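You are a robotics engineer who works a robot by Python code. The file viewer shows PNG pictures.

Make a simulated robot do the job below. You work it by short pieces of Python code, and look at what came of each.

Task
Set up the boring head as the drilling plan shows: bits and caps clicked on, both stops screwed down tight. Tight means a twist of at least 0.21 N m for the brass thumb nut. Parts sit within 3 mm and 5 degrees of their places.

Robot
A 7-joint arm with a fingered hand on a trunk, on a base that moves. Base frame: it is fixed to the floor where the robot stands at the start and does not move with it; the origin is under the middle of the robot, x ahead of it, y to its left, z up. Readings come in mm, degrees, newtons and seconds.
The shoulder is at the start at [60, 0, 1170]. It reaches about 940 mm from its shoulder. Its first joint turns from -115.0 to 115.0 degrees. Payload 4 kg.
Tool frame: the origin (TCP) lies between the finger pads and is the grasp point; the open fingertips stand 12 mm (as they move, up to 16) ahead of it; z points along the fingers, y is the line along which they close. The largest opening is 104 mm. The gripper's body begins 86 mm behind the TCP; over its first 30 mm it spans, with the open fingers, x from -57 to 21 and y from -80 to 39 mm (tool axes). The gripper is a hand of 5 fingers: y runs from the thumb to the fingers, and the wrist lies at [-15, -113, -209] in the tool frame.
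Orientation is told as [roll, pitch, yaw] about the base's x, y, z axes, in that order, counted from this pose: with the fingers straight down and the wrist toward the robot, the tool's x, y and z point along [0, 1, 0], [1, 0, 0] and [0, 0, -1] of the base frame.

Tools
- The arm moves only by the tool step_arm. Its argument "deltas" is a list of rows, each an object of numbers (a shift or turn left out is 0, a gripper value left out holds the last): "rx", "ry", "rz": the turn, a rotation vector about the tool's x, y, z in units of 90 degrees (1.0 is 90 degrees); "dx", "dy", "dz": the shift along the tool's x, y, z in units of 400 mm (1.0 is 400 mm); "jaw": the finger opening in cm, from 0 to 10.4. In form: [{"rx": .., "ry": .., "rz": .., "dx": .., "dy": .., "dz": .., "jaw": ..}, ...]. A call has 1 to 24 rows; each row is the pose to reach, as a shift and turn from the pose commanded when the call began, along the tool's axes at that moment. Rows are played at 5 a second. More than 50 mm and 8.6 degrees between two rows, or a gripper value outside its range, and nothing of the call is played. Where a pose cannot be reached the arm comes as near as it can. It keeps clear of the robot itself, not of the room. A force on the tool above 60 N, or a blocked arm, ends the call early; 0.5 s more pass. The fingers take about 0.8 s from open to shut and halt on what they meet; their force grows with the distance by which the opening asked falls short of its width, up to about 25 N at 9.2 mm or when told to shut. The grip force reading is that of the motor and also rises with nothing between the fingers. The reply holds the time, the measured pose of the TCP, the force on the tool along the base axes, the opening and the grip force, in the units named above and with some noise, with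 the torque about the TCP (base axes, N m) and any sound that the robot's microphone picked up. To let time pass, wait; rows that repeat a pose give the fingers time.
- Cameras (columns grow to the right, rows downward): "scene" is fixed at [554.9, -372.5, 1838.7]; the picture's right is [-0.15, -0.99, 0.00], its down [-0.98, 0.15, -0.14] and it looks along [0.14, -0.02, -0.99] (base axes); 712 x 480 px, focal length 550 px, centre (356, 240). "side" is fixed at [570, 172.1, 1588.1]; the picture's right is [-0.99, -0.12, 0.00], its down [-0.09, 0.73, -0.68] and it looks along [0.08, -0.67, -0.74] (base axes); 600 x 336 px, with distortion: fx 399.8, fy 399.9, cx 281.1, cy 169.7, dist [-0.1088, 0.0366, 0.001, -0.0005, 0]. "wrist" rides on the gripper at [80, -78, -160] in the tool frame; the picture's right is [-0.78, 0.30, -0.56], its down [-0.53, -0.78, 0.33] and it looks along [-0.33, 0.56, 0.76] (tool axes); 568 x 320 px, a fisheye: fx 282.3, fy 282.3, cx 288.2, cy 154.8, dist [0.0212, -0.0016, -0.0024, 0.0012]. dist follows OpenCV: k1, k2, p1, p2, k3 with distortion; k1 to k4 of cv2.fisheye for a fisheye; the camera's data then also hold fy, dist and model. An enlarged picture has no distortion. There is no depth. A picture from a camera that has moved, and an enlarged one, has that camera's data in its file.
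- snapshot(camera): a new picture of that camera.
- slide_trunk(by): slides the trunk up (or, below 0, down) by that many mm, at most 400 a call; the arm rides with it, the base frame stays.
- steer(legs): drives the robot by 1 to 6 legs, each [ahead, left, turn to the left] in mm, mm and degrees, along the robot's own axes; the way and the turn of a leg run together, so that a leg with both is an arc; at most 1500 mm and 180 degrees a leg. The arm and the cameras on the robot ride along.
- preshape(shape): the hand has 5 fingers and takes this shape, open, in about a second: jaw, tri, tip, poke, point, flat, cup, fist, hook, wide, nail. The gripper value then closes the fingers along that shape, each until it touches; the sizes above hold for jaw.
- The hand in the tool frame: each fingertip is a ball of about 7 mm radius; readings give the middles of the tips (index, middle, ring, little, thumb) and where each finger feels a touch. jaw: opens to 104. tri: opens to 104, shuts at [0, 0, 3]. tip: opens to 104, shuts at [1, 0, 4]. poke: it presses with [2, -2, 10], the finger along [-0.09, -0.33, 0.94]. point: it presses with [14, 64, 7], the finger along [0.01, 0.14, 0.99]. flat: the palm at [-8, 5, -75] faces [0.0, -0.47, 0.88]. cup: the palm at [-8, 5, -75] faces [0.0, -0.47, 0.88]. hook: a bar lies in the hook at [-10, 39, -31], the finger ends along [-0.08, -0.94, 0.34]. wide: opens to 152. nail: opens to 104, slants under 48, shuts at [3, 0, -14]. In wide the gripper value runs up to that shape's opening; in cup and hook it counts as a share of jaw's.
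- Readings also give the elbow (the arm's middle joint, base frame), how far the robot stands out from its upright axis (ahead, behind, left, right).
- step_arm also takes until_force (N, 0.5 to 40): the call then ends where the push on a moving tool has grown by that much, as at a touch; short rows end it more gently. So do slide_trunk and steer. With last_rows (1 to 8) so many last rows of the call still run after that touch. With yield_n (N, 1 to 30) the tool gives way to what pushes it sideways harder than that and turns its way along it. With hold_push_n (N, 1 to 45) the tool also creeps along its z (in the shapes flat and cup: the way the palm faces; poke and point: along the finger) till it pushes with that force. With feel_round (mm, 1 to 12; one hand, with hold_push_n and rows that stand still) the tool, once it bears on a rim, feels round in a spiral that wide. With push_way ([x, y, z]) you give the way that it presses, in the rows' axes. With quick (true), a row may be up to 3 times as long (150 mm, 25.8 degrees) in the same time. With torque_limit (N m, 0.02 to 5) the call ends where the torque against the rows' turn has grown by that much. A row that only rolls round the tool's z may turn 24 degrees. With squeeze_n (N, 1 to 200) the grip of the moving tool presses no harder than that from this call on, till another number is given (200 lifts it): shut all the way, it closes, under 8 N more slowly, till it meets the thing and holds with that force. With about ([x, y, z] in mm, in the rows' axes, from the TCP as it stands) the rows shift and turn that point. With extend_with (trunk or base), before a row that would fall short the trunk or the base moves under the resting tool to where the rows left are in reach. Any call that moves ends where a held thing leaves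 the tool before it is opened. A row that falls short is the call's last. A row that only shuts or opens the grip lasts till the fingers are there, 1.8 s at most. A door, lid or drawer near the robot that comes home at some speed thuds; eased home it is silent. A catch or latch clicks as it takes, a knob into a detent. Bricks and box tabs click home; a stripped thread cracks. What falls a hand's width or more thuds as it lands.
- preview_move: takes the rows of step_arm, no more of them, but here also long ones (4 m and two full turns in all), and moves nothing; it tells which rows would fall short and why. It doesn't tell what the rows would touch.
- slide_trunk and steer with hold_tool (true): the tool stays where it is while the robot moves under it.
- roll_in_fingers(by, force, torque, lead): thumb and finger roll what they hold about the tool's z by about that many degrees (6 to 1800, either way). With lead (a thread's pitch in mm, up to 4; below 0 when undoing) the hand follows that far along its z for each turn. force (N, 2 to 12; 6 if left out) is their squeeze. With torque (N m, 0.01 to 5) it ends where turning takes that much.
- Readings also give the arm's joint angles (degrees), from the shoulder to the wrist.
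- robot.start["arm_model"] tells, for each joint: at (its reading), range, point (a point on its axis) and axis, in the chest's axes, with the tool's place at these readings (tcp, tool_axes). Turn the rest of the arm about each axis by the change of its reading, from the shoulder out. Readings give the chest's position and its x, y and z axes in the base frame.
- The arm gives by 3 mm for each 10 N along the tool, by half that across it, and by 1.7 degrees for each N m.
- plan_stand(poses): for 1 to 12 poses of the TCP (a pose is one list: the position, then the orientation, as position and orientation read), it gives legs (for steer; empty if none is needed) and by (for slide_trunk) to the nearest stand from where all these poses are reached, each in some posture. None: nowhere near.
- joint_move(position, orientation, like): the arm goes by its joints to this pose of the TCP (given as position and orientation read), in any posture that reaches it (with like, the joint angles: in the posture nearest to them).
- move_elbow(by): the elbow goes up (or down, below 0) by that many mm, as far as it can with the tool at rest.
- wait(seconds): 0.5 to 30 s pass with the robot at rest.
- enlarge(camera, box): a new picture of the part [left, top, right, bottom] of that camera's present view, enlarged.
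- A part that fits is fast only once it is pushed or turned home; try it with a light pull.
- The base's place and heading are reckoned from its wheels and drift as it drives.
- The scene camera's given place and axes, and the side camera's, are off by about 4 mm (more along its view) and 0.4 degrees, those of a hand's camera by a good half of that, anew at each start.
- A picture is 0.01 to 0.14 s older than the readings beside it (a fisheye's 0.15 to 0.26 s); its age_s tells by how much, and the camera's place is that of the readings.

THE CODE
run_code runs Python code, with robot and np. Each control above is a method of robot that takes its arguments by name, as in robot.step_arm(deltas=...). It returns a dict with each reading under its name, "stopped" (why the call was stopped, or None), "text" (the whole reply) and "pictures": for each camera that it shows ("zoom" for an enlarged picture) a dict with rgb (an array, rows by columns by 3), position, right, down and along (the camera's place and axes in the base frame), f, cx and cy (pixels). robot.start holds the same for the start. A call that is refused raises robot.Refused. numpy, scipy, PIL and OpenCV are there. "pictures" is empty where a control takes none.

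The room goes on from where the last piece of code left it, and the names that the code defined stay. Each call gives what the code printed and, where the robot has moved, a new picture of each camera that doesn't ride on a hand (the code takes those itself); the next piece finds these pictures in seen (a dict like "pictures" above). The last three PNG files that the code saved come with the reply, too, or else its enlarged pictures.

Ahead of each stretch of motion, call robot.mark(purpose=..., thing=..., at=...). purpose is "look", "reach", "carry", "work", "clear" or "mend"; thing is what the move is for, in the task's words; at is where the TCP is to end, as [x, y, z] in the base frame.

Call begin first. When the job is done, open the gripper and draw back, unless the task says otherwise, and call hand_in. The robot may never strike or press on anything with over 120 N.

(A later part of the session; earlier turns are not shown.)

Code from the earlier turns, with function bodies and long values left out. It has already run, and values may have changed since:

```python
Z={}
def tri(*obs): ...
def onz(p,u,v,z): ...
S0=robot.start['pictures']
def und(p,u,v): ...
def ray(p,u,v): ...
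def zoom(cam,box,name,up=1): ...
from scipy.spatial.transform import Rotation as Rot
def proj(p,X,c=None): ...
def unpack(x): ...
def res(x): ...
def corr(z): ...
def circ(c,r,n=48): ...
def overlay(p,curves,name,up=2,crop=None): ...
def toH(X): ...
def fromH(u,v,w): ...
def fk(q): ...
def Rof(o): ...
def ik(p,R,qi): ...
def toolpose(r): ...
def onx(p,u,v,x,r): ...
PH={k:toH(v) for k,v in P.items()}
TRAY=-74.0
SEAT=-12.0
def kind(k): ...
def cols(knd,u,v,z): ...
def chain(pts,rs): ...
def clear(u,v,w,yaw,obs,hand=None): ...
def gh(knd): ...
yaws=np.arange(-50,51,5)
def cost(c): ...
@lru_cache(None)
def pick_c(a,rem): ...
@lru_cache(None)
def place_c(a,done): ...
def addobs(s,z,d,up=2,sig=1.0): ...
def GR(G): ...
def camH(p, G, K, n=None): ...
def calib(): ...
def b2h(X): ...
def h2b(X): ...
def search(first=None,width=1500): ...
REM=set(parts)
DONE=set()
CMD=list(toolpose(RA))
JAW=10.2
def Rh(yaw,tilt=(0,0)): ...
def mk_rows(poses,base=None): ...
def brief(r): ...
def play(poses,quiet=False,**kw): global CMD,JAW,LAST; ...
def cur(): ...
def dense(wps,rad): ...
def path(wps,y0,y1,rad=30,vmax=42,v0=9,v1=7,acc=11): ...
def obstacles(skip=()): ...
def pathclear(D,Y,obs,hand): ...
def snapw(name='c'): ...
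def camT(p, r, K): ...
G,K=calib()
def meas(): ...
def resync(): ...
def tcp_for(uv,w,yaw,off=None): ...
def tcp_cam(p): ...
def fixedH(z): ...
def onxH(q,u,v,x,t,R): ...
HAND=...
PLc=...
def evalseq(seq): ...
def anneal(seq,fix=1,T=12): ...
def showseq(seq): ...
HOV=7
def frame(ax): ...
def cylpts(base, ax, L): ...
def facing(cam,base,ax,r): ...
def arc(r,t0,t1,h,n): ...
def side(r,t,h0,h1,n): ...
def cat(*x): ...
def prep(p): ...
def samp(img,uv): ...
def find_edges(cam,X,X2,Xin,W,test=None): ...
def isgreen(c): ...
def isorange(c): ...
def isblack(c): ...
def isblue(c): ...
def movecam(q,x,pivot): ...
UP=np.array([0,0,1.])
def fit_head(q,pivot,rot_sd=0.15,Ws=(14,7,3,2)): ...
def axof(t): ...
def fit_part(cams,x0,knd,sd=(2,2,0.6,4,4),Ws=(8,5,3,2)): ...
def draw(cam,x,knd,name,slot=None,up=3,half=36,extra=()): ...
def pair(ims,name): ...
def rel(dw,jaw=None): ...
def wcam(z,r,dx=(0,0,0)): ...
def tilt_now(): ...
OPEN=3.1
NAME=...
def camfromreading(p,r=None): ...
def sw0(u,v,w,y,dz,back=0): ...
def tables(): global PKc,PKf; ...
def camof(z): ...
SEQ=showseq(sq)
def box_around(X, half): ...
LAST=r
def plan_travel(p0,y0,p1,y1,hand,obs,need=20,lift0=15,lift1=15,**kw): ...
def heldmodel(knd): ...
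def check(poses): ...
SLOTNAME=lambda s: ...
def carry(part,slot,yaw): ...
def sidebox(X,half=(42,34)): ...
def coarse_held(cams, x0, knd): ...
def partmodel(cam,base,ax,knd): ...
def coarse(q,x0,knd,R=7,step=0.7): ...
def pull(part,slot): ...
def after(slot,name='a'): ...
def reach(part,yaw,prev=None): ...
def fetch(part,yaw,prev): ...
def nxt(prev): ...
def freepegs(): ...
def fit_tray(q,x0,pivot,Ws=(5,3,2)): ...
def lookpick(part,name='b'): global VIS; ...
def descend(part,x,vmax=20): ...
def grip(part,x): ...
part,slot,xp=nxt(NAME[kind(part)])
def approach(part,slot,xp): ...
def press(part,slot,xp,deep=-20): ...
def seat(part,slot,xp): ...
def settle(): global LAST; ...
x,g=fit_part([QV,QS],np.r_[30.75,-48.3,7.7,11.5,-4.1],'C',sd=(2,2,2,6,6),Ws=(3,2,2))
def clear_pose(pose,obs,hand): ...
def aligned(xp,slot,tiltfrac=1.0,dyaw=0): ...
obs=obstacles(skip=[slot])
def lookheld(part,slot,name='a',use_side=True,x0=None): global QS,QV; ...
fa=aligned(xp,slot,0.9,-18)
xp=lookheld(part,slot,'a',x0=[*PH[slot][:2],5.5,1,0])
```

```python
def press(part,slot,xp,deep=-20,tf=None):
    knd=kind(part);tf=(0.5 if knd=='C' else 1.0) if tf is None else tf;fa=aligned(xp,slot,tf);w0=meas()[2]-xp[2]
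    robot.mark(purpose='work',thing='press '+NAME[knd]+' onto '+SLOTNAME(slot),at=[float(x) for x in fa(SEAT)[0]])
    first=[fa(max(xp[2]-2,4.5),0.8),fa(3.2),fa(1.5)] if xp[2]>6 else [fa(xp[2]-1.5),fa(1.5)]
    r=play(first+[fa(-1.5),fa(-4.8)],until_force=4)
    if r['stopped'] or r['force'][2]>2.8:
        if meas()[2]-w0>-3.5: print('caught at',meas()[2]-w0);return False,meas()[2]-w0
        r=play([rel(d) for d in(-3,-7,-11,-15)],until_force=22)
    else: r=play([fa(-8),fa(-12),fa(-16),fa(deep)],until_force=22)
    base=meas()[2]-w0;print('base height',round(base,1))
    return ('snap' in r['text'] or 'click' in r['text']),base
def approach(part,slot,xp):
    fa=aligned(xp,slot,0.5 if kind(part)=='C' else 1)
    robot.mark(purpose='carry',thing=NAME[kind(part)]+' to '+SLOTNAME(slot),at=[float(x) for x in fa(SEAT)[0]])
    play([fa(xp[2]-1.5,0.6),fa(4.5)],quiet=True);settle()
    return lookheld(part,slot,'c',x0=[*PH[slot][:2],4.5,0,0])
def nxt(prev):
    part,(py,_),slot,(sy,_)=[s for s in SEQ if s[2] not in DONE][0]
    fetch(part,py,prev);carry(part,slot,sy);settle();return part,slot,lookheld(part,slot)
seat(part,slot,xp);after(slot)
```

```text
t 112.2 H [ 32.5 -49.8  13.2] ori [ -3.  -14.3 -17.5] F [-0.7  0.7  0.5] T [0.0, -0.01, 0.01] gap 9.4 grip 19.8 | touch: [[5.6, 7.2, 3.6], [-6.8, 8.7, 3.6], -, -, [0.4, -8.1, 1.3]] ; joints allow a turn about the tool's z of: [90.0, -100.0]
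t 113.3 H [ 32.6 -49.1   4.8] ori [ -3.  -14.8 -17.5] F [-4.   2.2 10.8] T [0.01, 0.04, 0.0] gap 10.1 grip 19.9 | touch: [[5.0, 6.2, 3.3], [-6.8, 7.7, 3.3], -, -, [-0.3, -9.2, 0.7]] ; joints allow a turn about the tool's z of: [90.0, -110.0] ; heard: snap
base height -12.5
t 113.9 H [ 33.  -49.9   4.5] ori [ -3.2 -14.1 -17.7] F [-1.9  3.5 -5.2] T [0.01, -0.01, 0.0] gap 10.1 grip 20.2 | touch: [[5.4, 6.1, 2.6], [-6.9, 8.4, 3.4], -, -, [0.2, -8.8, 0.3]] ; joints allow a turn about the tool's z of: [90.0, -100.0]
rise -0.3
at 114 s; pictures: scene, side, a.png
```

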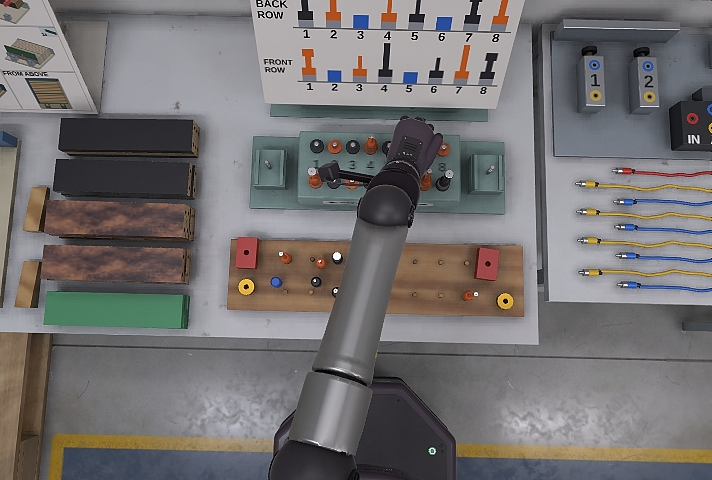

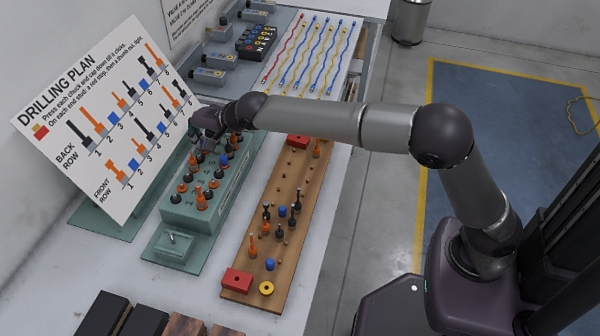

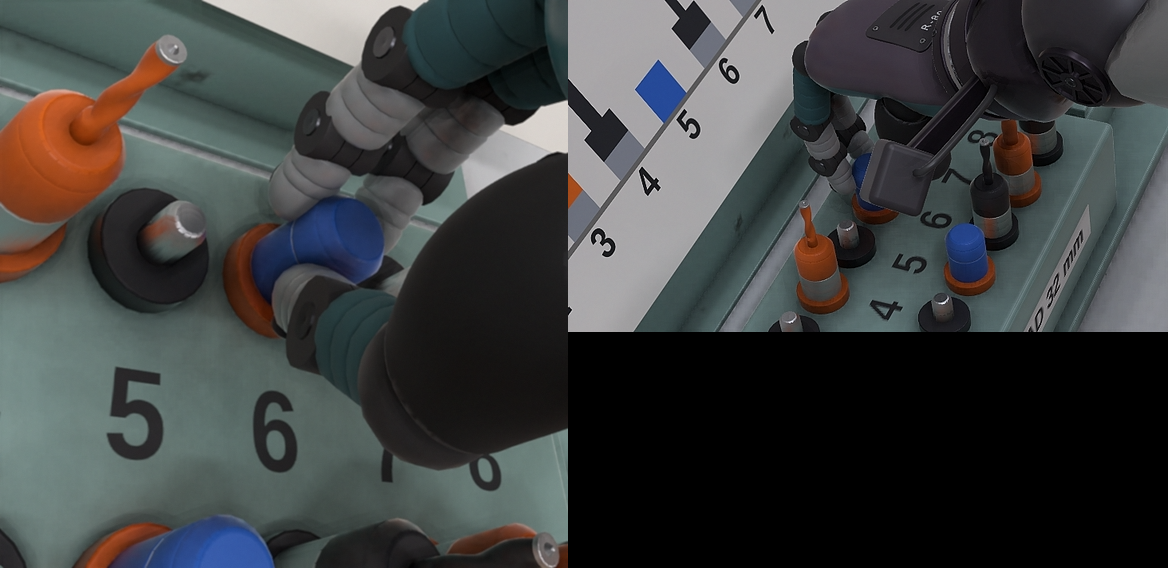

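```python
def reach(part,yaw,prev=None):
    knd=kind(part);p0,y0=cur();t0=tilt_now();obs=obstacles()
    w=max(TRAY+gh(knd)+15,-30)
    while clear(*tcp_for(PH[part],w,yaw),yaw,obs).min()<15: w+=2
    p1=tcp_for(PH[part],w,yaw)
    L,rows,ha,hb,c=plan_travel(p0,y0,p1,yaw,HAND,obs,lift0=25,lift1=16,v0=6,v1=4,acc=8,vmax=38)
    print('reach',part,'hover',round(w),'heights',round(ha),round(hb),'clear',round(c,1),'rows',len(rows))
    s=np.cumsum(np.linalg.norm(np.diff(np.r_[[p0],rows[:,:3]],axis=0),axis=1))
    poses=[(h2b(q[:3]),Rh(q[3],t0*(1-np.clip((si-12)/90,0,1))),None) for q,si in zip(rows,s)];check(poses)
    if prev:
        robot.mark(purpose='clear',thing=prev,at=[float(x) for x in CMD[0]])
        play([(CMD[0],CMD[1],OPEN)],quiet=True)
    robot.mark(purpose='reach',thing=NAME[knd],at=[float(x) for x in h2b([*p1[:2],TRAY+gh(knd)])])
    r=play(poses);print('err',meas()-p1,r['joint angles'])
part,slot,xp=nxt('blue cap')
```

```text
reach KL2 hover 28 heights 90 51 clear 5.4 rows 14
t 119.3 H [-226.8   24.4   30. ] ori [ -0.2   0.1 -39.7] F [-0.9  0.1 -0.2] T [0.0, -0.02, 0.03] gap 30.2 grip 0.0 | joints allow a turn about the tool's z of: [110.0, -100.0]
err [1.02 0.8  1.97] [-58.8, -0.5, -43.4, 108.0, -37.1, 55.3, 71.9]
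vis-reading [-2.15  1.2  -0.47] vis-cmd [-1.13  2.01  1.5 ] (331, 0.93) score 2.7 part off [-0.16 -0.24] 0.9
vis-reading [-2.05  0.16  1.17] vis-cmd [-2.33  1.1   1.04] (214, 0.86) score 2.1 part off [-0.   -0.11] 0.94
last correction [ 1.75  0.34 -0.64]
t 122.7 H [-226.1   24.3  -48.8] ori [ -0.3   0.3 -40.3] F [ 0.5 -0.2 -0.5] T [0.0, 0.02, 0.02] gap 11.9 grip 14.5 | touch: [[5.9, 9.3, 4.4], [-5.7, 10.1, 4.3], -, -, [0.5, -8.0, 1.7]] ; joints allow a turn about the tool's z of: [150.0, -30.0]
carry KL2 B1 heights 22 131 clear 11.2 rows 16
t 126.6 H [ 31.7 110.2  32.9] ori [ -0.2   0.2 -10.3] F [-0.4  0.6 -0.3] T [0.02, 0.03, 0.04] gap 11.5 grip 21.0 | touch: [[6.3, 9.3, 3.2], [-6.0, 10.0, 4.3], -, -, [-0.1, -6.3, 2.3]] ; joints allow a turn about the tool's z of: [50.0, -80.0]
err [ 0.95 -1.56 -1.09] [-25.8, 41.7, -28.6, 54.1, 8.7, 52.2, 16.3]
cam shift [-0.95  2.38  0.24] (65, 0.23, 0.2) | part [ 31.86 113.19   7.09   1.88  -1.5 ] good 0.95 | to slot [ 0.16 -1.19] expected base height 6.5
at 127 s; pictures: scene, side, b.png, a.png
```

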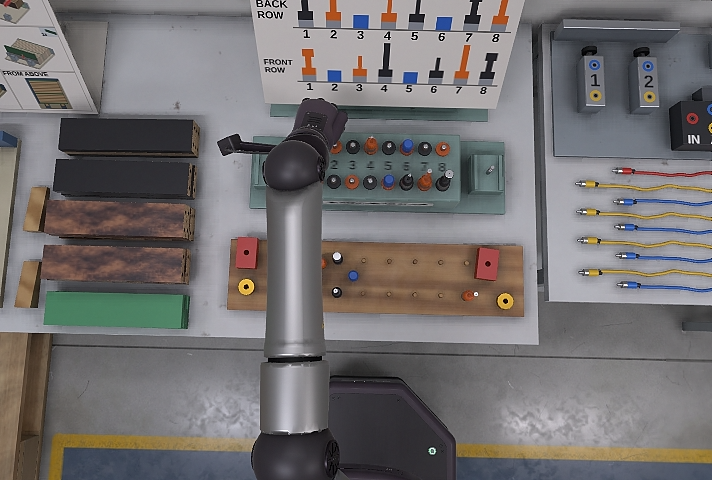

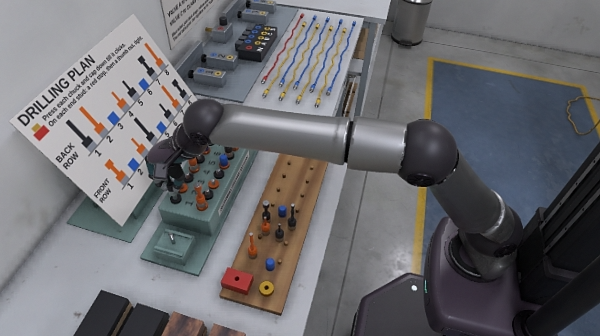

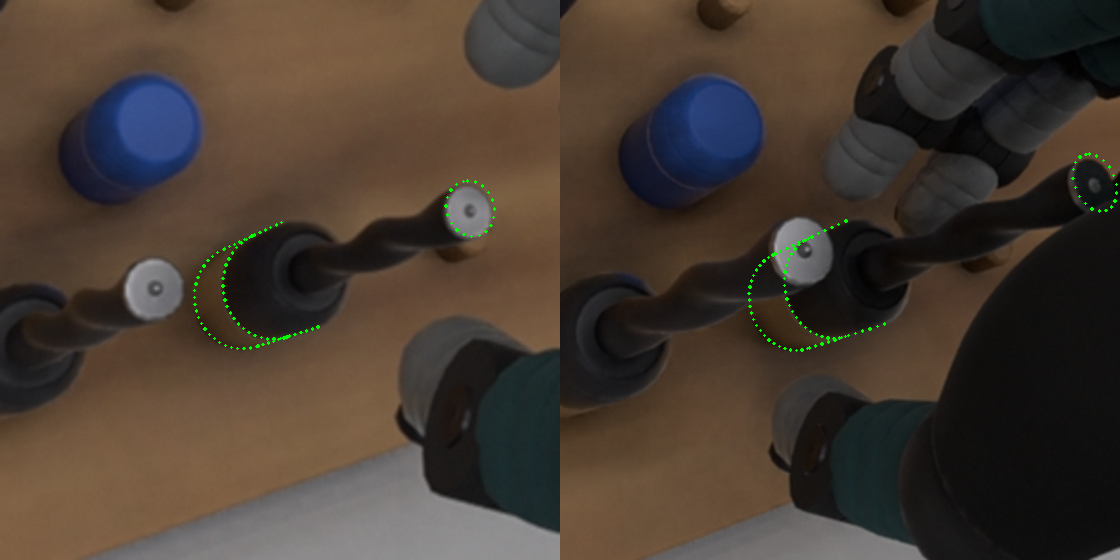

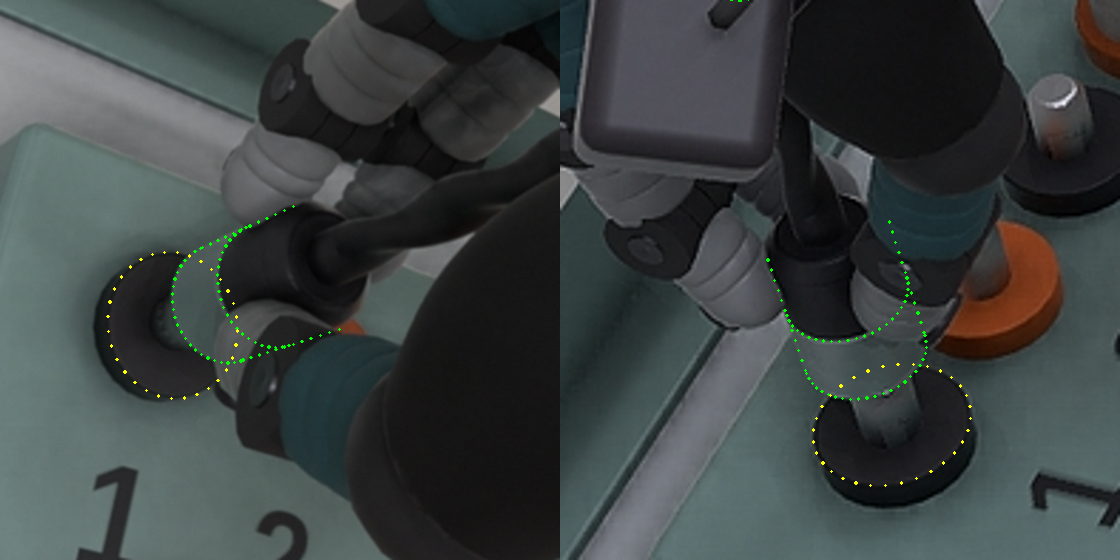

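```python
seat(part,slot,xp)
part,slot,xp=nxt(NAME[kind(part)])
```

```text
t 128.6 H [ 32.  110.6  23.3] ori [ -1.4  -1.9 -10.2] F [-0.7 -0.3  2.3] T [-0.07, 0.01, -0.02] gap 11.6 grip 19.9 | touch: [[6.3, 8.6, 3.0], [-5.5, 10.5, 5.6], -, -, [0.1, -7.4, 1.9]] ; joints allow a turn about the tool's z of: [60.0, -80.0]
t 130.0 H [ 31.  110.8  12.8] ori [ -1.4  -2.3 -10.3] F [-0.5 -0.6  9.1] T [-0.01, -0.03, 0.02] gap 11.8 grip 19.9 | touch: [[6.3, 8.9, 2.2], [-6.5, 10.4, 3.9], -, -, [0.3, -7.2, 1.2]] ; joints allow a turn about the tool's z of: [60.0, -90.0] ; heard: snap
base height -12.9
t 130.8 H [ 30.3 110.8  13.6] ori [ -1.6  -1.7 -10.2] F [ 1.9 -2.8 -4.7] T [-0.02, -0.02, 0.01] gap 11.8 grip 19.8 | touch: [[6.4, 8.9, 3.5], [-4.4, 10.1, 5.7], -, -, [0.4, -7.4, 1.7]] ; joints allow a turn about the tool's z of: [60.0, -80.0]
rise 0.8
reach KW1 hover 16 heights 112 60 clear 5.5 rows 13
t 136.5 H [-165.3   71.5   15.9] ori [  0.    0.3 -20.2] F [ 0.4 -0.1 -0. ] T [-0.02, -0.02, 0.0] gap 31.0 grip 0.0 | joints allow a turn about the tool's z of: [110.0, -170.0]
err [ 2.42  1.6  -0.06] [-49.9, 9.7, -39.2, 101.7, -19.8, 40.8, 44.4]
vis-reading [-3.11  0.07  0.73] vis-cmd [-0.69  1.67  0.67] (340, 0.93) score 2.5 part off [0.   0.07] 0.87
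vis-reading [-1.46 -0.02 -0.18] vis-cmd [-0.85  0.26  2.06] (216, 0.79) score 2.4 part off [-0.06 -0.04] 0.84
last correction [ 0.34  0.71 -1.66]
t 139.6 H [-166.7   68.7  -45.4] ori [  0.    0.2 -20.2] F [-0.6 -1.1 -0.6] T [-0.03, -0.03, 0.05] gap 12.6 grip 14.0 | mean force: [-0.02, -0.57, 0.11] ; touch: [[6.0, 9.9, 3.0], [-4.8, 9.2, 5.4], -, -, [0.7, -6.9, 2.6]] ; joints allow a turn about the tool's z of: [150.0, -20.0]
carry KW1 B7 heights 37 117 clear 10.8 rows 15
t 143.4 H [ 34.2 -81.7  35.2] ori [-0.3  0.1 -5.2] F [ 0.4  0.7 -0.7] T [0.01, 0.02, 0.01] gap 11.3 grip 19.6 | touch: [[5.9, 9.9, 4.6], [-6.2, 7.4, 4.2], -, -, [1.0, -7.0, 2.3]] ; joints allow a turn about the tool's z of: [80.0, -60.0]
err [ 3.41 -1.31  1.24] [-2.9, 40.0, -22.8, 55.1, 22.6, 51.0, -14.0]
cam shift [-0.91  1.1  -0.58] (91, 0.14, 0.14) | part [ 33.34 -76.6    8.57   2.66  -0.97] good 0.82 | to slot [-1.32 -3.4 ] expected base height 8.5
at 144 s; pictures: scene, side, b.png, a.png
```

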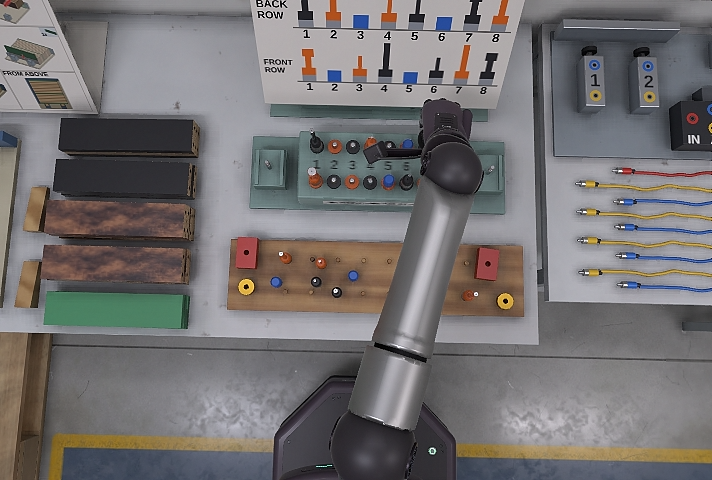

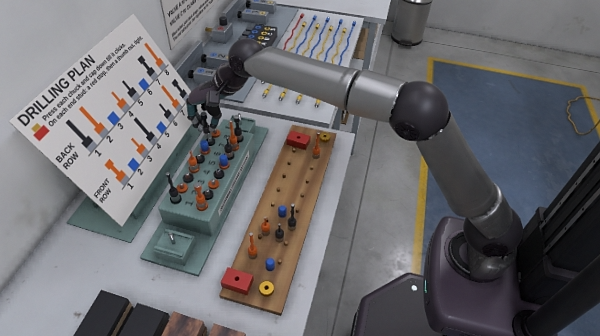

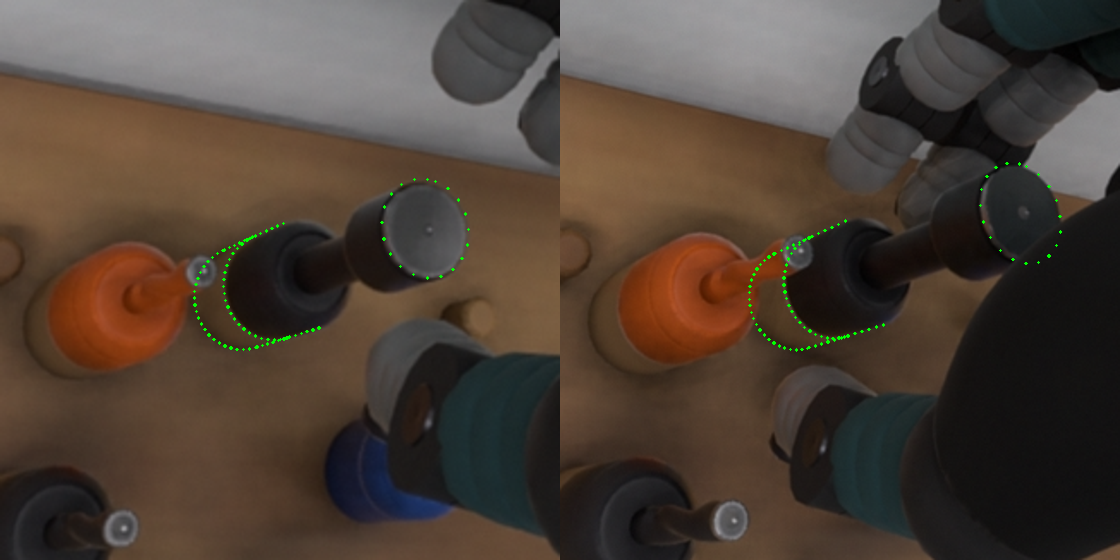

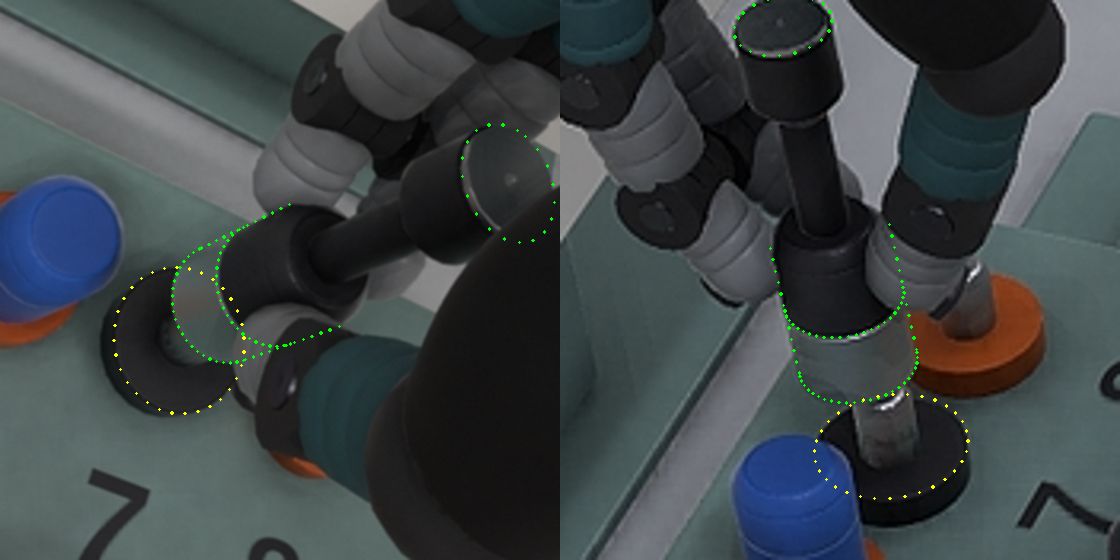

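```python
def carry(part,slot,yaw):
    knd=kind(part);REM.discard(part);p0,y0=cur();p1=tcp_for(PH[slot],gh(knd)+HOV-0.7,yaw,np.array([2.1,0.3,0]))
    obs=[o for o in obstacles(skip=[slot]) if np.hypot(o[0]-p0[0],o[1]-p0[1])>8]
    L,rows,ha,hb,c=plan_travel(p0,y0,p1,yaw,np.r_[HAND,heldmodel(knd)],obs,lift0=35,lift1=20,v0=5,v1=4,acc=8,vmax=36)
    print('carry',part,slot,'heights',round(ha),round(hb),'clear',round(c,1),'rows',len(rows))
    poses=[(h2b(q[:3]),Rh(q[3]),None) for q in rows];check(poses)
    robot.mark(purpose='carry',thing=NAME[knd]+' to '+SLOTNAME(slot),at=[float(x) for x in h2b([*p1[:2],SEAT+gh(knd)])])
    r=play(poses);print('err',meas()-p1,r['joint angles'])
def room(part,slot,xp):
    print('room when seated',clear_pose(aligned(xp,slot,0.5 if kind(part)=='C' else 1)(SEAT-1),obstacles(skip=[slot]),HAND))
room(part,slot,xp)
seat(part,slot,xp)
part,slot,xp=nxt(NAME[kind(part)]);room(part,slot,xp)
```

```text
room when seated (np.float64(5.1), array([  2., -33., -65.,  16.]), array([-32., -80.,   4.,  72.]))
t 145.7 H [ 29.5 -85.   23.9] ori [-0.7 -2.7 -5.2] F [ 1.1  0.3 -1.2] T [0.05, -0.09, -0.02] gap 11.5 grip 19.9 | touch: [[6.9, 10.4, 3.9], [-6.0, 7.5, 5.9], -, -, [0.7, -7.3, 2.2]] ; joints allow a turn about the tool's z of: [90.0, -70.0] ; stopped in row 5: the force on the tool changed by as much as was asked; the commanded pose now lies on the row's line, as far along as the tool got
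caught at -3.029565769432409
Traceback (most recent call last):
  File "code63", line 12, in <module>
    seat(part,slot,xp)
    ~~~~^^^^^^^^^^^^^^
  File "code55", line 17, in seat
    if not ok: after(slot,'c');raise RuntimeError('no click')
                               ^^^^^^^^^^^^^^^^^^^^^^^^^^^^^^
RuntimeError: no click
at 146 s; pictures: scene, side, c.png
```

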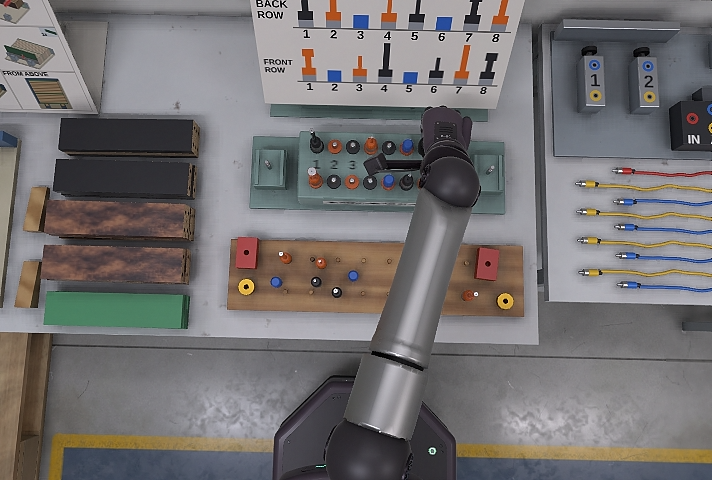

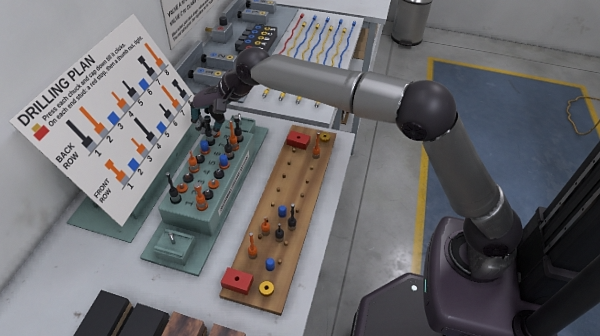

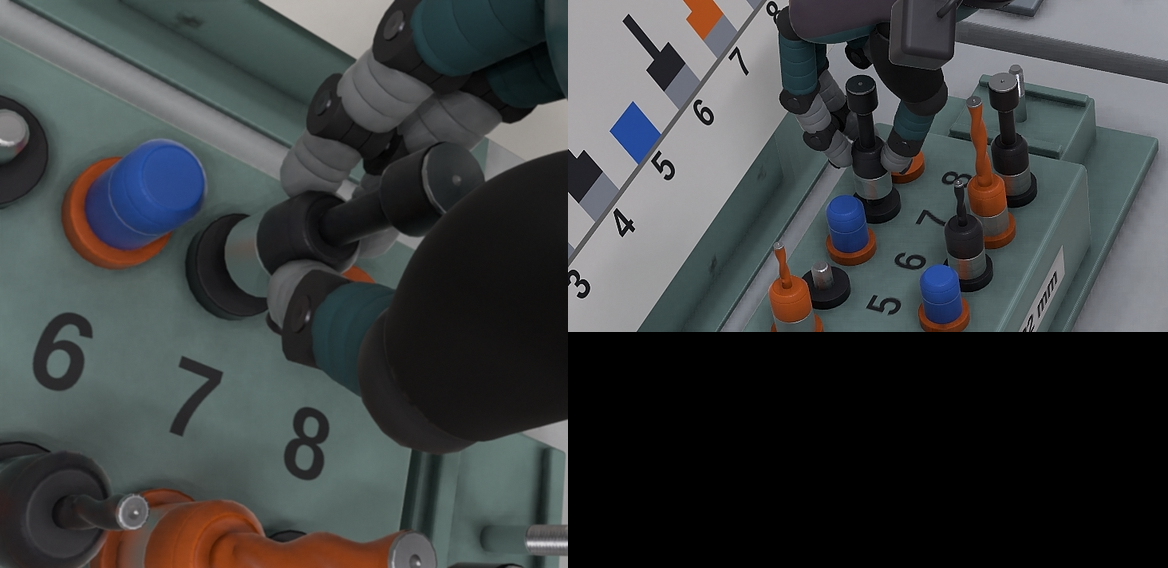

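```python
xp=lookheld(part,slot,'a',x0=[*PH[slot][:2],-3,0,0])
```

```text
cam shift [-0.03  1.64 -0.68] (81, 0.19, 0.17) | part [ 31.76 -80.15  -3.06  -1.98   0.02] good 0.8 | to slot [0.27 0.15] expected base height -3
at 146 s; pictures: a.png
```

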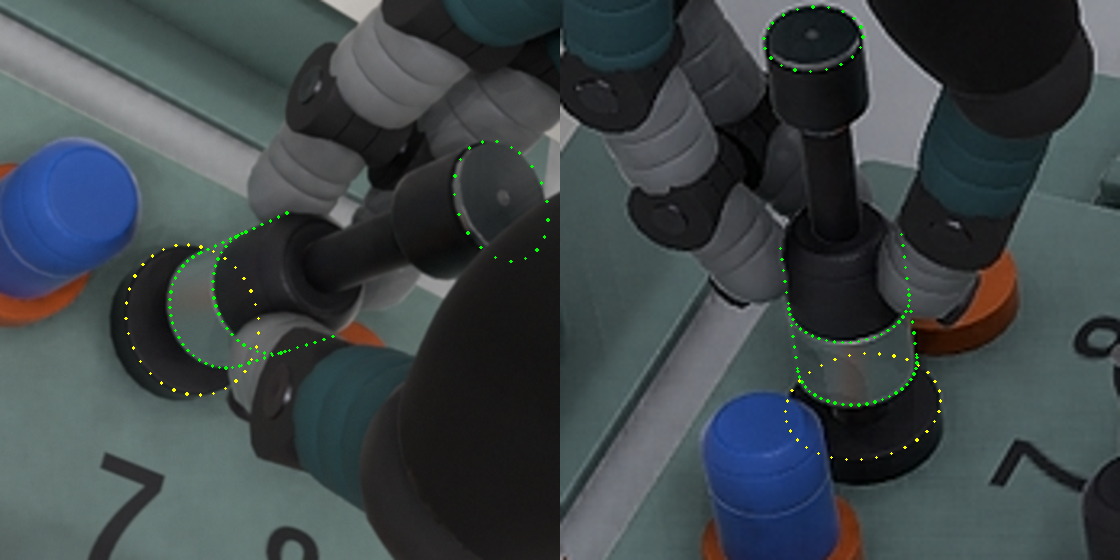

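```python
def sh(du,dv,dw): return (CMD[0]+GR(G)@np.array([du,dv,dw]),CMD[1],None)
robot.mark(purpose='work',thing='press wide black bit onto back spindle 7',at=[float(x) for x in rel(-9)[0]])
r=play([sh(0.8,0,d) for d in(-3,-7,-11,-14,-17)],until_force=22)
assert 'snap' in r['text']
assert pull(part,slot)
def press(part,slot,xp,deep=-20,tf=None):
    knd=kind(part);tf=(0.5 if knd=='C' else 0.85) if tf is None else tf;fa=aligned(xp,slot,tf);w0=meas()[2]-xp[2]
    robot.mark(purpose='work',thing='press '+NAME[knd]+' onto '+SLOTNAME(slot),at=[float(x) for x in fa(SEAT)[0]])
    first=[fa(max(xp[2]-2,4.5),0.8),fa(3.2),fa(1.5)] if xp[2]>6 else [fa(xp[2]-1.5),fa(1.5)]
    r=play(first+[fa(-1.5),fa(-4.8)],until_force=5.5)
    b=meas()[2]-w0
    if (r['stopped'] or r['force'][2]>3) and b>-2.4: print('caught at',b);return False,b
    if r['stopped']: r=play([rel(d) for d in(-3,-7,-11,-14,deep-b)],until_force=22)
    else: r=play([fa(-8),fa(-12),fa(-16),fa(deep)],until_force=22)
    base=meas()[2]-w0;print('base height',round(base,1))
    return ('snap' in r['text'] or 'click' in r['text']),base
part,slot,xp=nxt(NAME[kind(part)]);room(part,slot,xp)
```

```text
t 147.1 H [ 30.3 -84.3  15. ] ori [-0.8 -3.2 -5.2] F [ 1.5 -2.2  8.7] T [-0.04, -0.04, -0.01] gap 10.9 grip 19.5 | touch: [[6.6, 10.2, 4.4], [-4.4, 7.9, 5.9], -, -, [-0.1, -7.9, 1.3]] ; joints allow a turn about the tool's z of: [90.0, -70.0] ; heard: snap
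t 147.8 H [ 31.2 -85.6  15. ] ori [-0.8 -2.8 -5.2] F [ 2.  -0.2 -2.1] T [0.0, 0.01, -0.01] gap 10.6 grip 20.6 | touch: [[7.3, 10.0, 4.3], [-5.0, 8.5, 6.0], -, -, [-1.0, -6.7, 1.3]] ; joints allow a turn about the tool's z of: [90.0, -70.0]
rise -0.0
reach OL3 hover 28 heights 119 51 clear 4.8 rows 14
t 153.4 H [-229.9 -165.4   28.1] ori [-0.3  0.1  5.1] F [ 0.2 -0.2 -0.1] T [0.02, 0.0, -0.01] gap 32.7 grip 0.1 | joints allow a turn about the tool's z of: [170.0, -120.0]
err [-2.9   0.85  0.1 ] [10.2, 4.2, -22.9, 103.8, 33.0, 46.4, -55.7]
vis-reading [-0.12 -0.59  0.96] vis-cmd [-3.02  0.25  1.06] (116, 0.99) score 2.9 part off [-0.11  0.12] 0.94
vis-reading [0.54 0.28 0.48] vis-cmd [-0.94  1.37  1.78] (85, 0.88) score 2.8 part off [-0.03  0.02] 0.75
last correction [-0.93 -1.3  -1.38]
t 156.9 H [-226.6 -165.5  -47.4] ori [-0.3  0.1  5.1] F [-0.2 -1.   0.2] T [0.01, -0.02, -0.01] gap 11.2 grip 20.0 | touch: [[7.3, 9.4, 4.5], [-6.2, 9.0, 5.1], -, -, [1.2, -7.2, 1.4]] ; joints allow a turn about the tool's z of: [20.0, -170.0]
carry OL3 B8 heights 43 130 clear 5.0 rows 16
t 160.5 H [  28.5 -111.5   34.4] ori [-0.1  0.1 -9.8] F [-0.2  0.3 -0.2] T [0.0, -0.01, -0.02] gap 11.5 grip 19.9 | touch: [[5.4, 8.8, 4.5], [-6.0, 9.5, 5.4], -, -, [1.3, -7.7, 2.4]] ; joints allow a turn about the tool's z of: [80.0, -60.0]
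err [-2.9   2.51  1.13] [-2.8, 40.4, -27.0, 55.7, 24.6, 50.9, -12.6]
cam shift [ 0.07  1.88 -1.13] (55, 0.16, 0.15) | part [  28.34 -108.1     8.31    2.61   -0.57] good 0.86 | to slot [ 3.68 -3.9 ] expected base height 6.9
room when seated (np.float64(9.9), array([  2., -35., -49.,  13.]), array([ -32., -112.,    8.,   57.]))
at 161 s; pictures: scene, side, b.png, a.png
```

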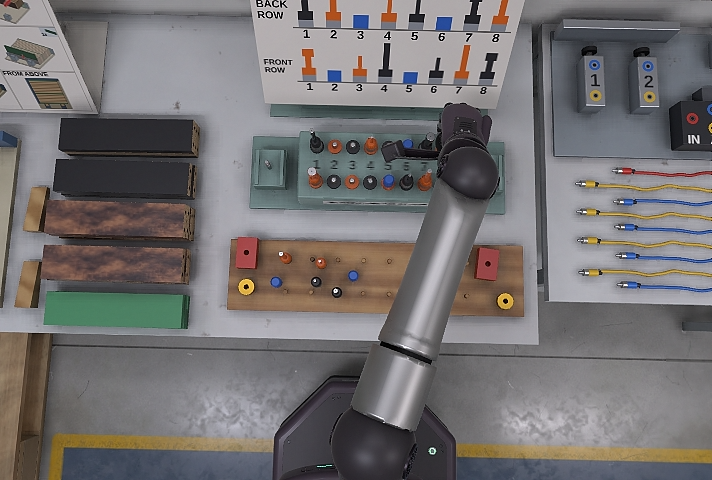

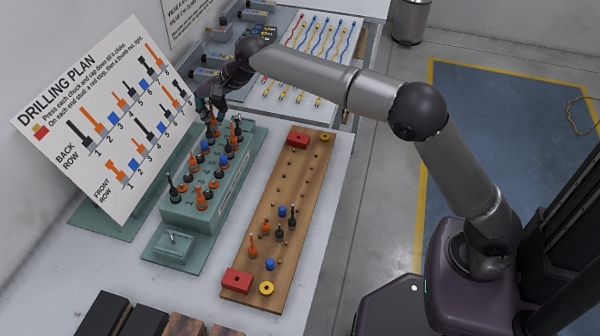

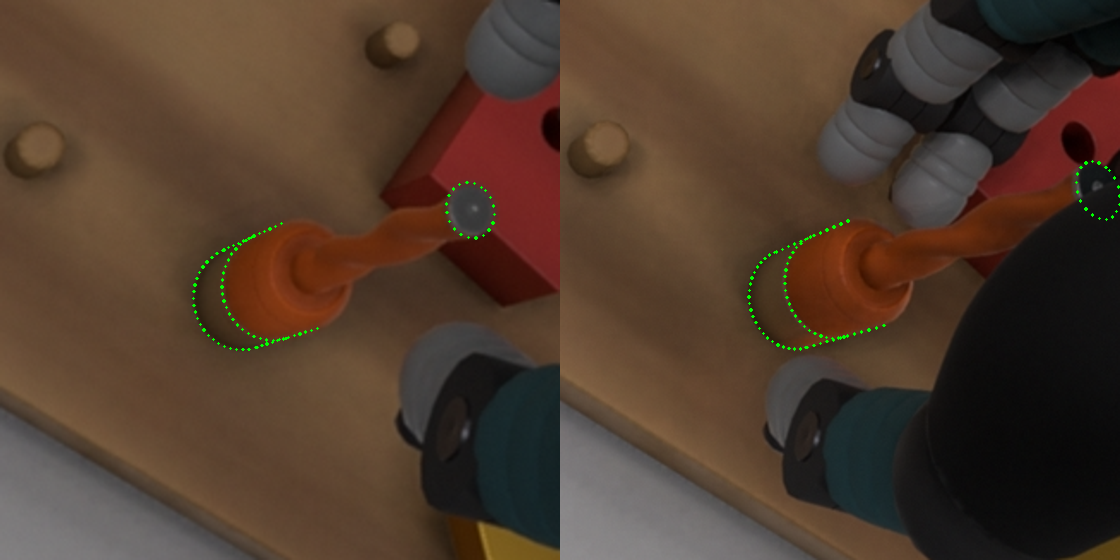

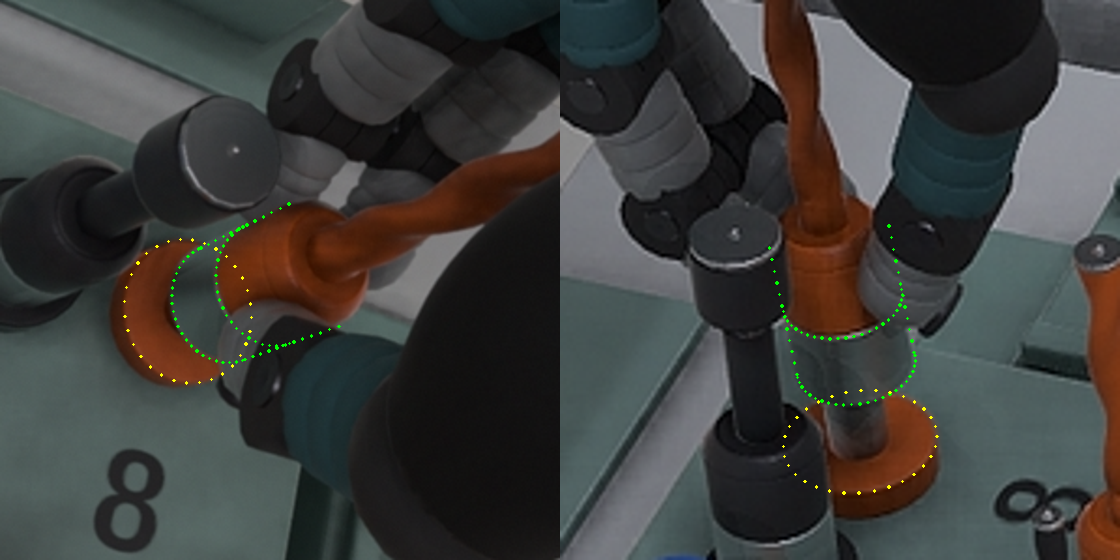

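```python
_lh=lookheld
def lookheld(part,slot,name='a',use_side=True,x0=None):
    xp=_lh(part,slot,name,use_side,x0)
    vis=meas()+QV['position']-camfromreading(Z['v'])['position']
    if abs(LAST['force'][2])<2: CMD[0]=CMD[0]+GR(G)@(0.7*(vis-b2h(CMD[0])))
    return xp
def play(poses,quiet=False,**kw):
    global LAST,CMD,JAW
    r=robot.step_arm(deltas=mk_rows(poses),**kw);LAST=r
    if any(k in kw for k in('hold_push_n','yield_n','torque_limit')): CMD=list(toolpose(r))
    elif r['stopped']:
        # the commanded pose lies on the rows' line, as far as the tool got
        pts=np.array([CMD[0]]+[p[0] for p in poses]);t=np.array(r['position']);best=None
        for i in range(len(poses)):
            d=pts[i+1]-pts[i];s=np.clip((t-pts[i])@d/max(d@d,1e-9),0,1);q=pts[i]+s*d
            if best is None or np.linalg.norm(q-t)<best[0]: best=(np.linalg.norm(q-t),q,poses[i][1])
        CMD=[best[1],best[2].copy()]
    else: CMD=[poses[-1][0].copy(),poses[-1][1].copy()]
    if not quiet: brief(r)
    return r
seat(part,slot,xp)
J,sq=anneal([(s[0],s[2]) for s in SEQ if s[2] not in DONE],fix=0,T=4);print(J);SEQ=showseq(sq)
for s in ['B3']:
    print([(int(y),round(float(c),1)) for y,c in zip(yaws,np.min([PLc[s][b] for b in DONE],0))])
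```

```text
cam shift [0.09 1.25 0.43] (49, 0.16, 0.16) | part [  32.65 -112.82    3.67   -1.07   -0.06] good 0.87 | to slot [-0.63  0.82] expected base height 4.5
t 163.7 H [  32.6 -115.6   22.1] ori [-0.3 -1.8 -9.8] F [-2.3  0.6  2.9] T [0.02, 0.03, -0.01] gap 11.3 grip 20.5 | touch: [[7.0, 7.8, 3.6], [-6.1, 8.5, 4.4], -, -, [0.2, -7.7, 2.9]] ; joints allow a turn about the tool's z of: [80.0, -60.0]
t 165.1 H [  33.3 -114.2   13.6] ori [-0.4 -2.  -9.7] F [-3.5  0.3 13.7] T [-0.01, 0.04, -0.01] gap 11.3 grip 19.9 | touch: [[6.3, 6.2, 3.9], [-5.6, 6.7, 5.0], -, -, [-0.1, -8.9, 2.2]] ; joints allow a turn about the tool's z of: [80.0, -70.0] ; heard: snap
base height -10.0
t 165.8 H [  32.7 -114.6   13.2] ori [-0.4 -1.1 -9.7] F [-2.5  0.4 -6.3] T [-0.01, 0.02, 0.04] gap 10.0 grip 20.0 | touch: [[6.7, 6.8, 2.9], [-6.1, 7.4, 4.4], -, -, [0.0, -9.6, 3.0]] ; joints allow a turn about the tool's z of: [80.0, -60.0]
rise -0.4
31.899666600723194
('C2', (5, 10.5), 'B3', (40, 6.5))
('OL1', (10, 9.9), 'B2', (0, 13.6))
('C1', (0, 12.5), 'F2', (-10, 11.9))
('OS1', (50, 9.9), 'F3', (0, 14.1))
('KL1', (0, 12.2), 'F4', (-5, 10.0))
('KS1', (0, 13.3), 'B5', (10, 8.4))
[(-50, -5.8), (-45, -6.5), (-40, -8.2), (-35, -8.3), (-30, -8.2), (-25, -8.1), (-20, -8.0), (-15, -7.4), (-10, -6.7), (-5, -6.4), (0, -5.9), (5, -5.9), (10, -4.9), (15, -3.2), (20, -1.2), (25, 1.0), (30, 3.1), (35, 5.3), (40, 6.5), (45, 4.0), (50, 1.4)]
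at 166 s; pictures: scene, side, c.png
```

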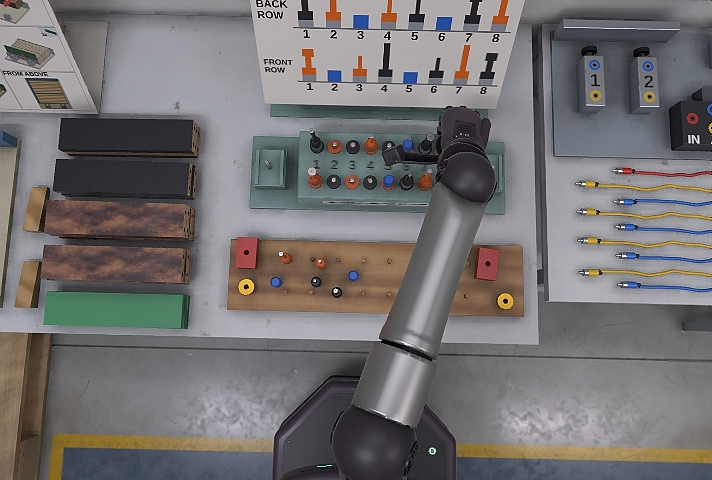

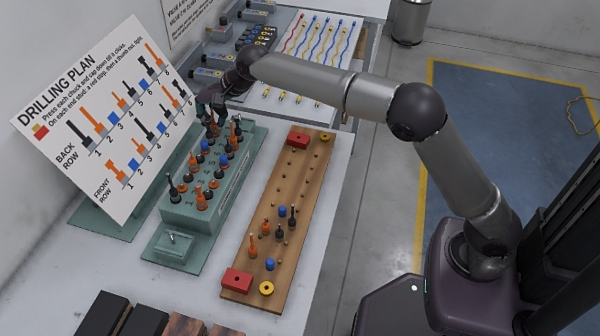

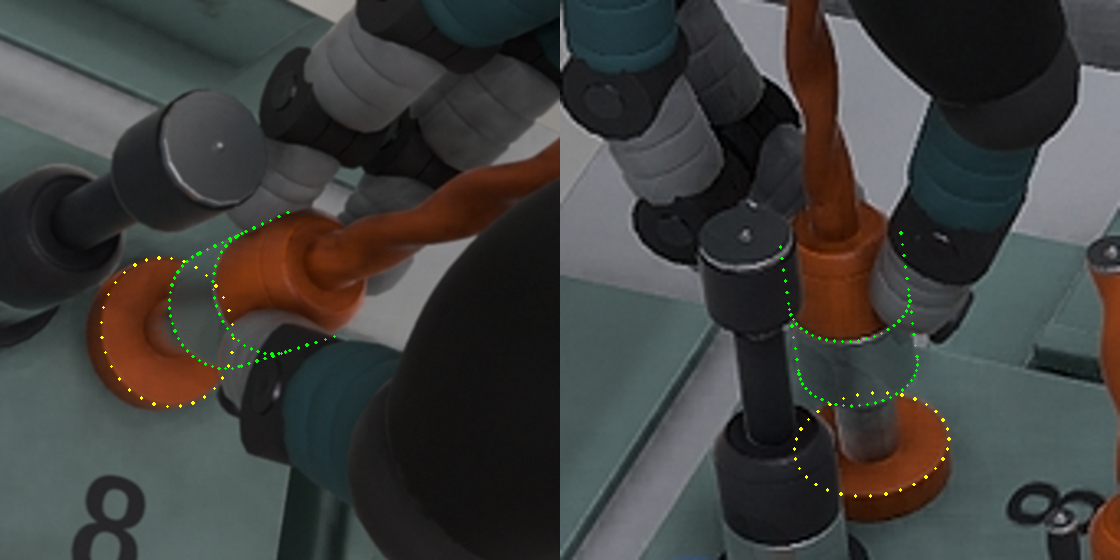

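```python
print('board top right',toH(tri((S0['wrist'],899/2,130/2),(S0['side'],133,14))[0]))
SEQ[0]=(SEQ[0][0],SEQ[0][1],SEQ[0][2],(38,6))
part,slot,xp=nxt(NAME[kind(part)]);room(part,slot,xp)
```

```text
board top right [ 257.74 -202.39  240.03]
reach C2 hover -26 heights 127 60 clear 5.4 rows 16
t 172.1 H [-196.8   40.7  -26. ] ori [0.  0.1 5.1] F [ 0.3 -0.6 -0.4] T [0.0, 0.01, 0.0] gap 33.3 grip 0.1 | joints allow a turn about the tool's z of: [0.0, 0.0]
err [-0.31  0.04 -0.05] [-23.5, 4.2, -21.6, 113.2, 7.5, 26.3, -8.5]
vis-reading [-1.17  0.42  1.3 ] vis-cmd [-1.48  0.45  1.25] (285, 0.91) score 2.7 part off [ 0.02 -0.27] 0.98
vis-reading [-1.19  0.19  0.88] vis-cmd [-0.94  0.06  0.83] (218, 0.91) score 2.3 part off [ 0.01 -0.23] 0.89
last correction [-0.02  0.28 -0.43]
t 175.0 H [-195.4   39.8  -53. ] ori [0.  0.2 5.1] F [ 0.3 -0.2 -0.5] T [0.02, -0.02, 0.01] gap 12.0 grip 20.2 | mean force: [0.03, -0.02, 0.01] ; touch: [[7.0, 9.1, 4.1], [-5.1, 6.8, 5.0], -, -, [2.7, -8.0, 2.1]] ; joints allow a turn about the tool's z of: [0.0, 0.0]
carry C2 B3 heights 24 62 clear 7.6 rows 13
t 178.2 H [33.5 46.5 27.9] ori [ 0.   0.2 38.3] F [ 0.1 -0.3  0.1] T [0.01, 0.02, -0.01] gap 9.8 grip 20.0 | touch: [[8.2, 8.9, 4.2], [-4.2, 6.5, 6.0], -, -, [0.2, -9.0, 2.3]] ; joints allow a turn about the tool's z of: [110.0, -30.0]
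err [0.44 0.38 0.08] [-1.8, 45.3, -11.9, 45.5, 36.5, 64.8, -51.8]
cam shift [ 0.93  1.9  -0.3 ] (133, 0.2, 0.19) | part [29.95 51.28  6.33  5.44  1.39] good 0.91 | to slot [ 2.08 -3.28] expected base height 6.5
room when seated (np.float64(3.0), array([  0., -27.,  -8.,   9.]), array([32., 16., 10., 20.]))
at 179 s; pictures: scene, side, b.png, a.png
```

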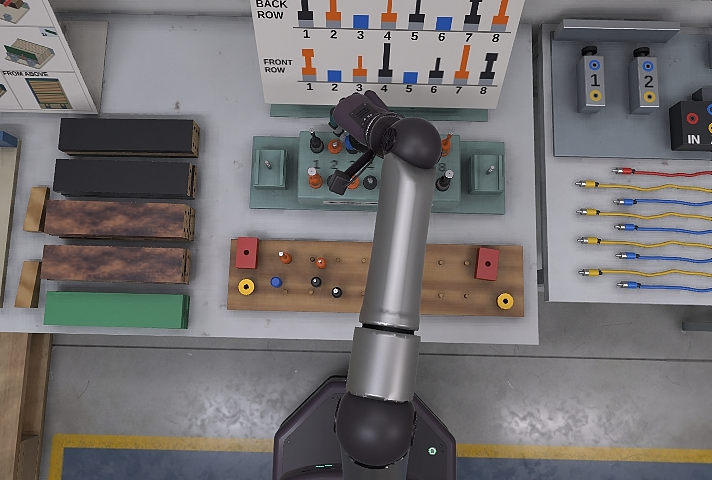

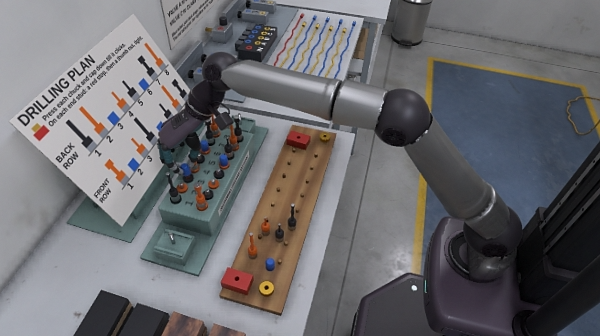

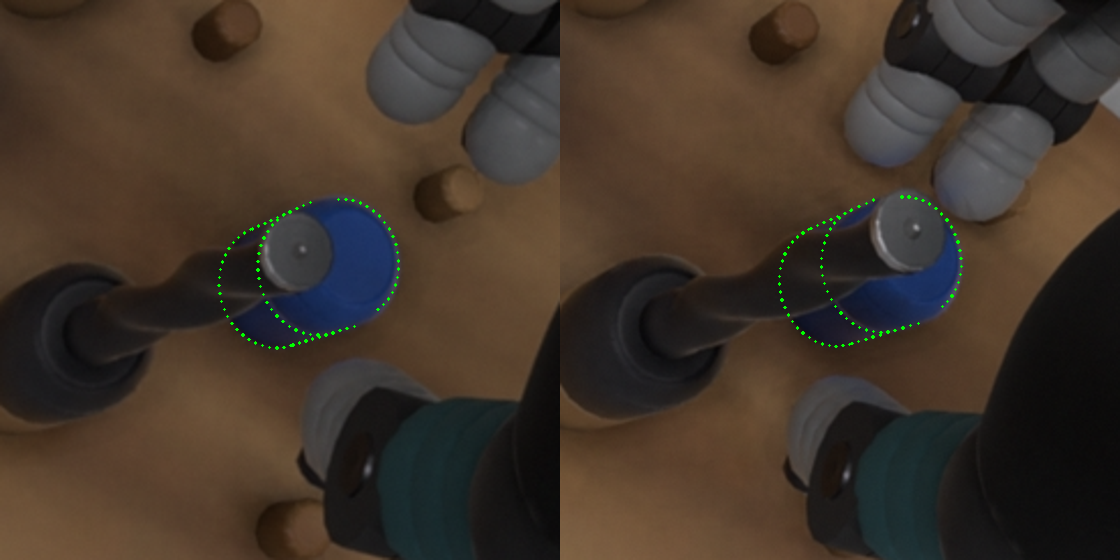

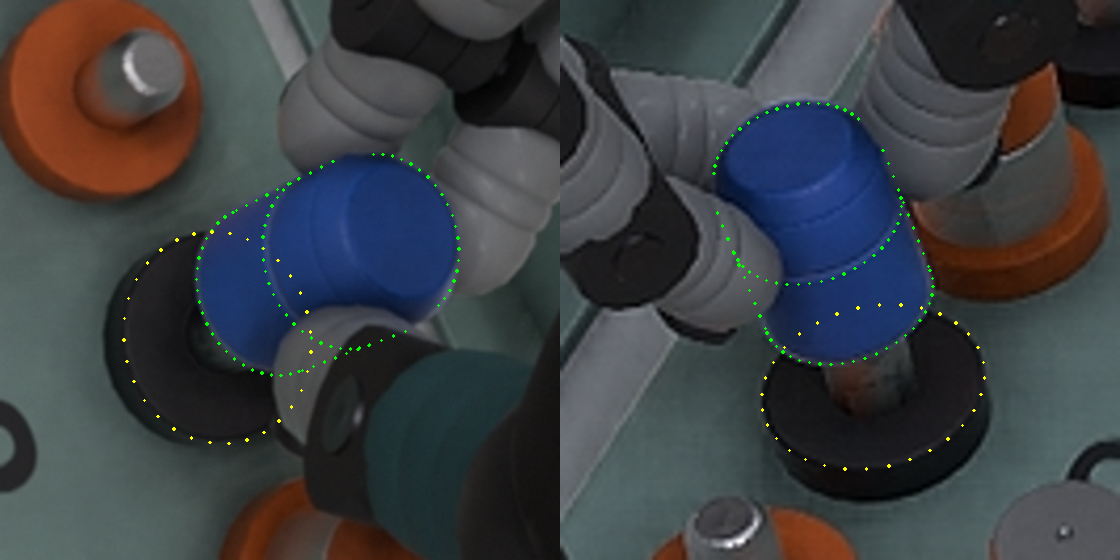

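```python
fa=aligned(xp,slot,0.8)
print(clear_pose(fa(SEAT),obstacles(skip=[slot]),HAND))
play([fa(xp[2]-0.7,0.55),fa(4.2)],quiet=True);settle()
xp=lookheld(part,slot,'a',x0=[*PH[slot][:2],4.2,1,0]);room(part,slot,xp)
```

```text
(np.float64(3.5), array([  0., -25.,  -2.,   8.]), array([32., 16., 10., 20.]))
cam shift [0.31 2.15 0.02] (126, 0.23, 0.22) | part [31.07 48.3   3.73  0.06  0.99] good 0.92 | to slot [ 0.95 -0.3 ] expected base height 4.2
room when seated (np.float64(2.8), array([  0., -26.,  -5.,   9.]), array([32., 16., 10., 20.]))
at 180 s; pictures: scene, side, a.png
```

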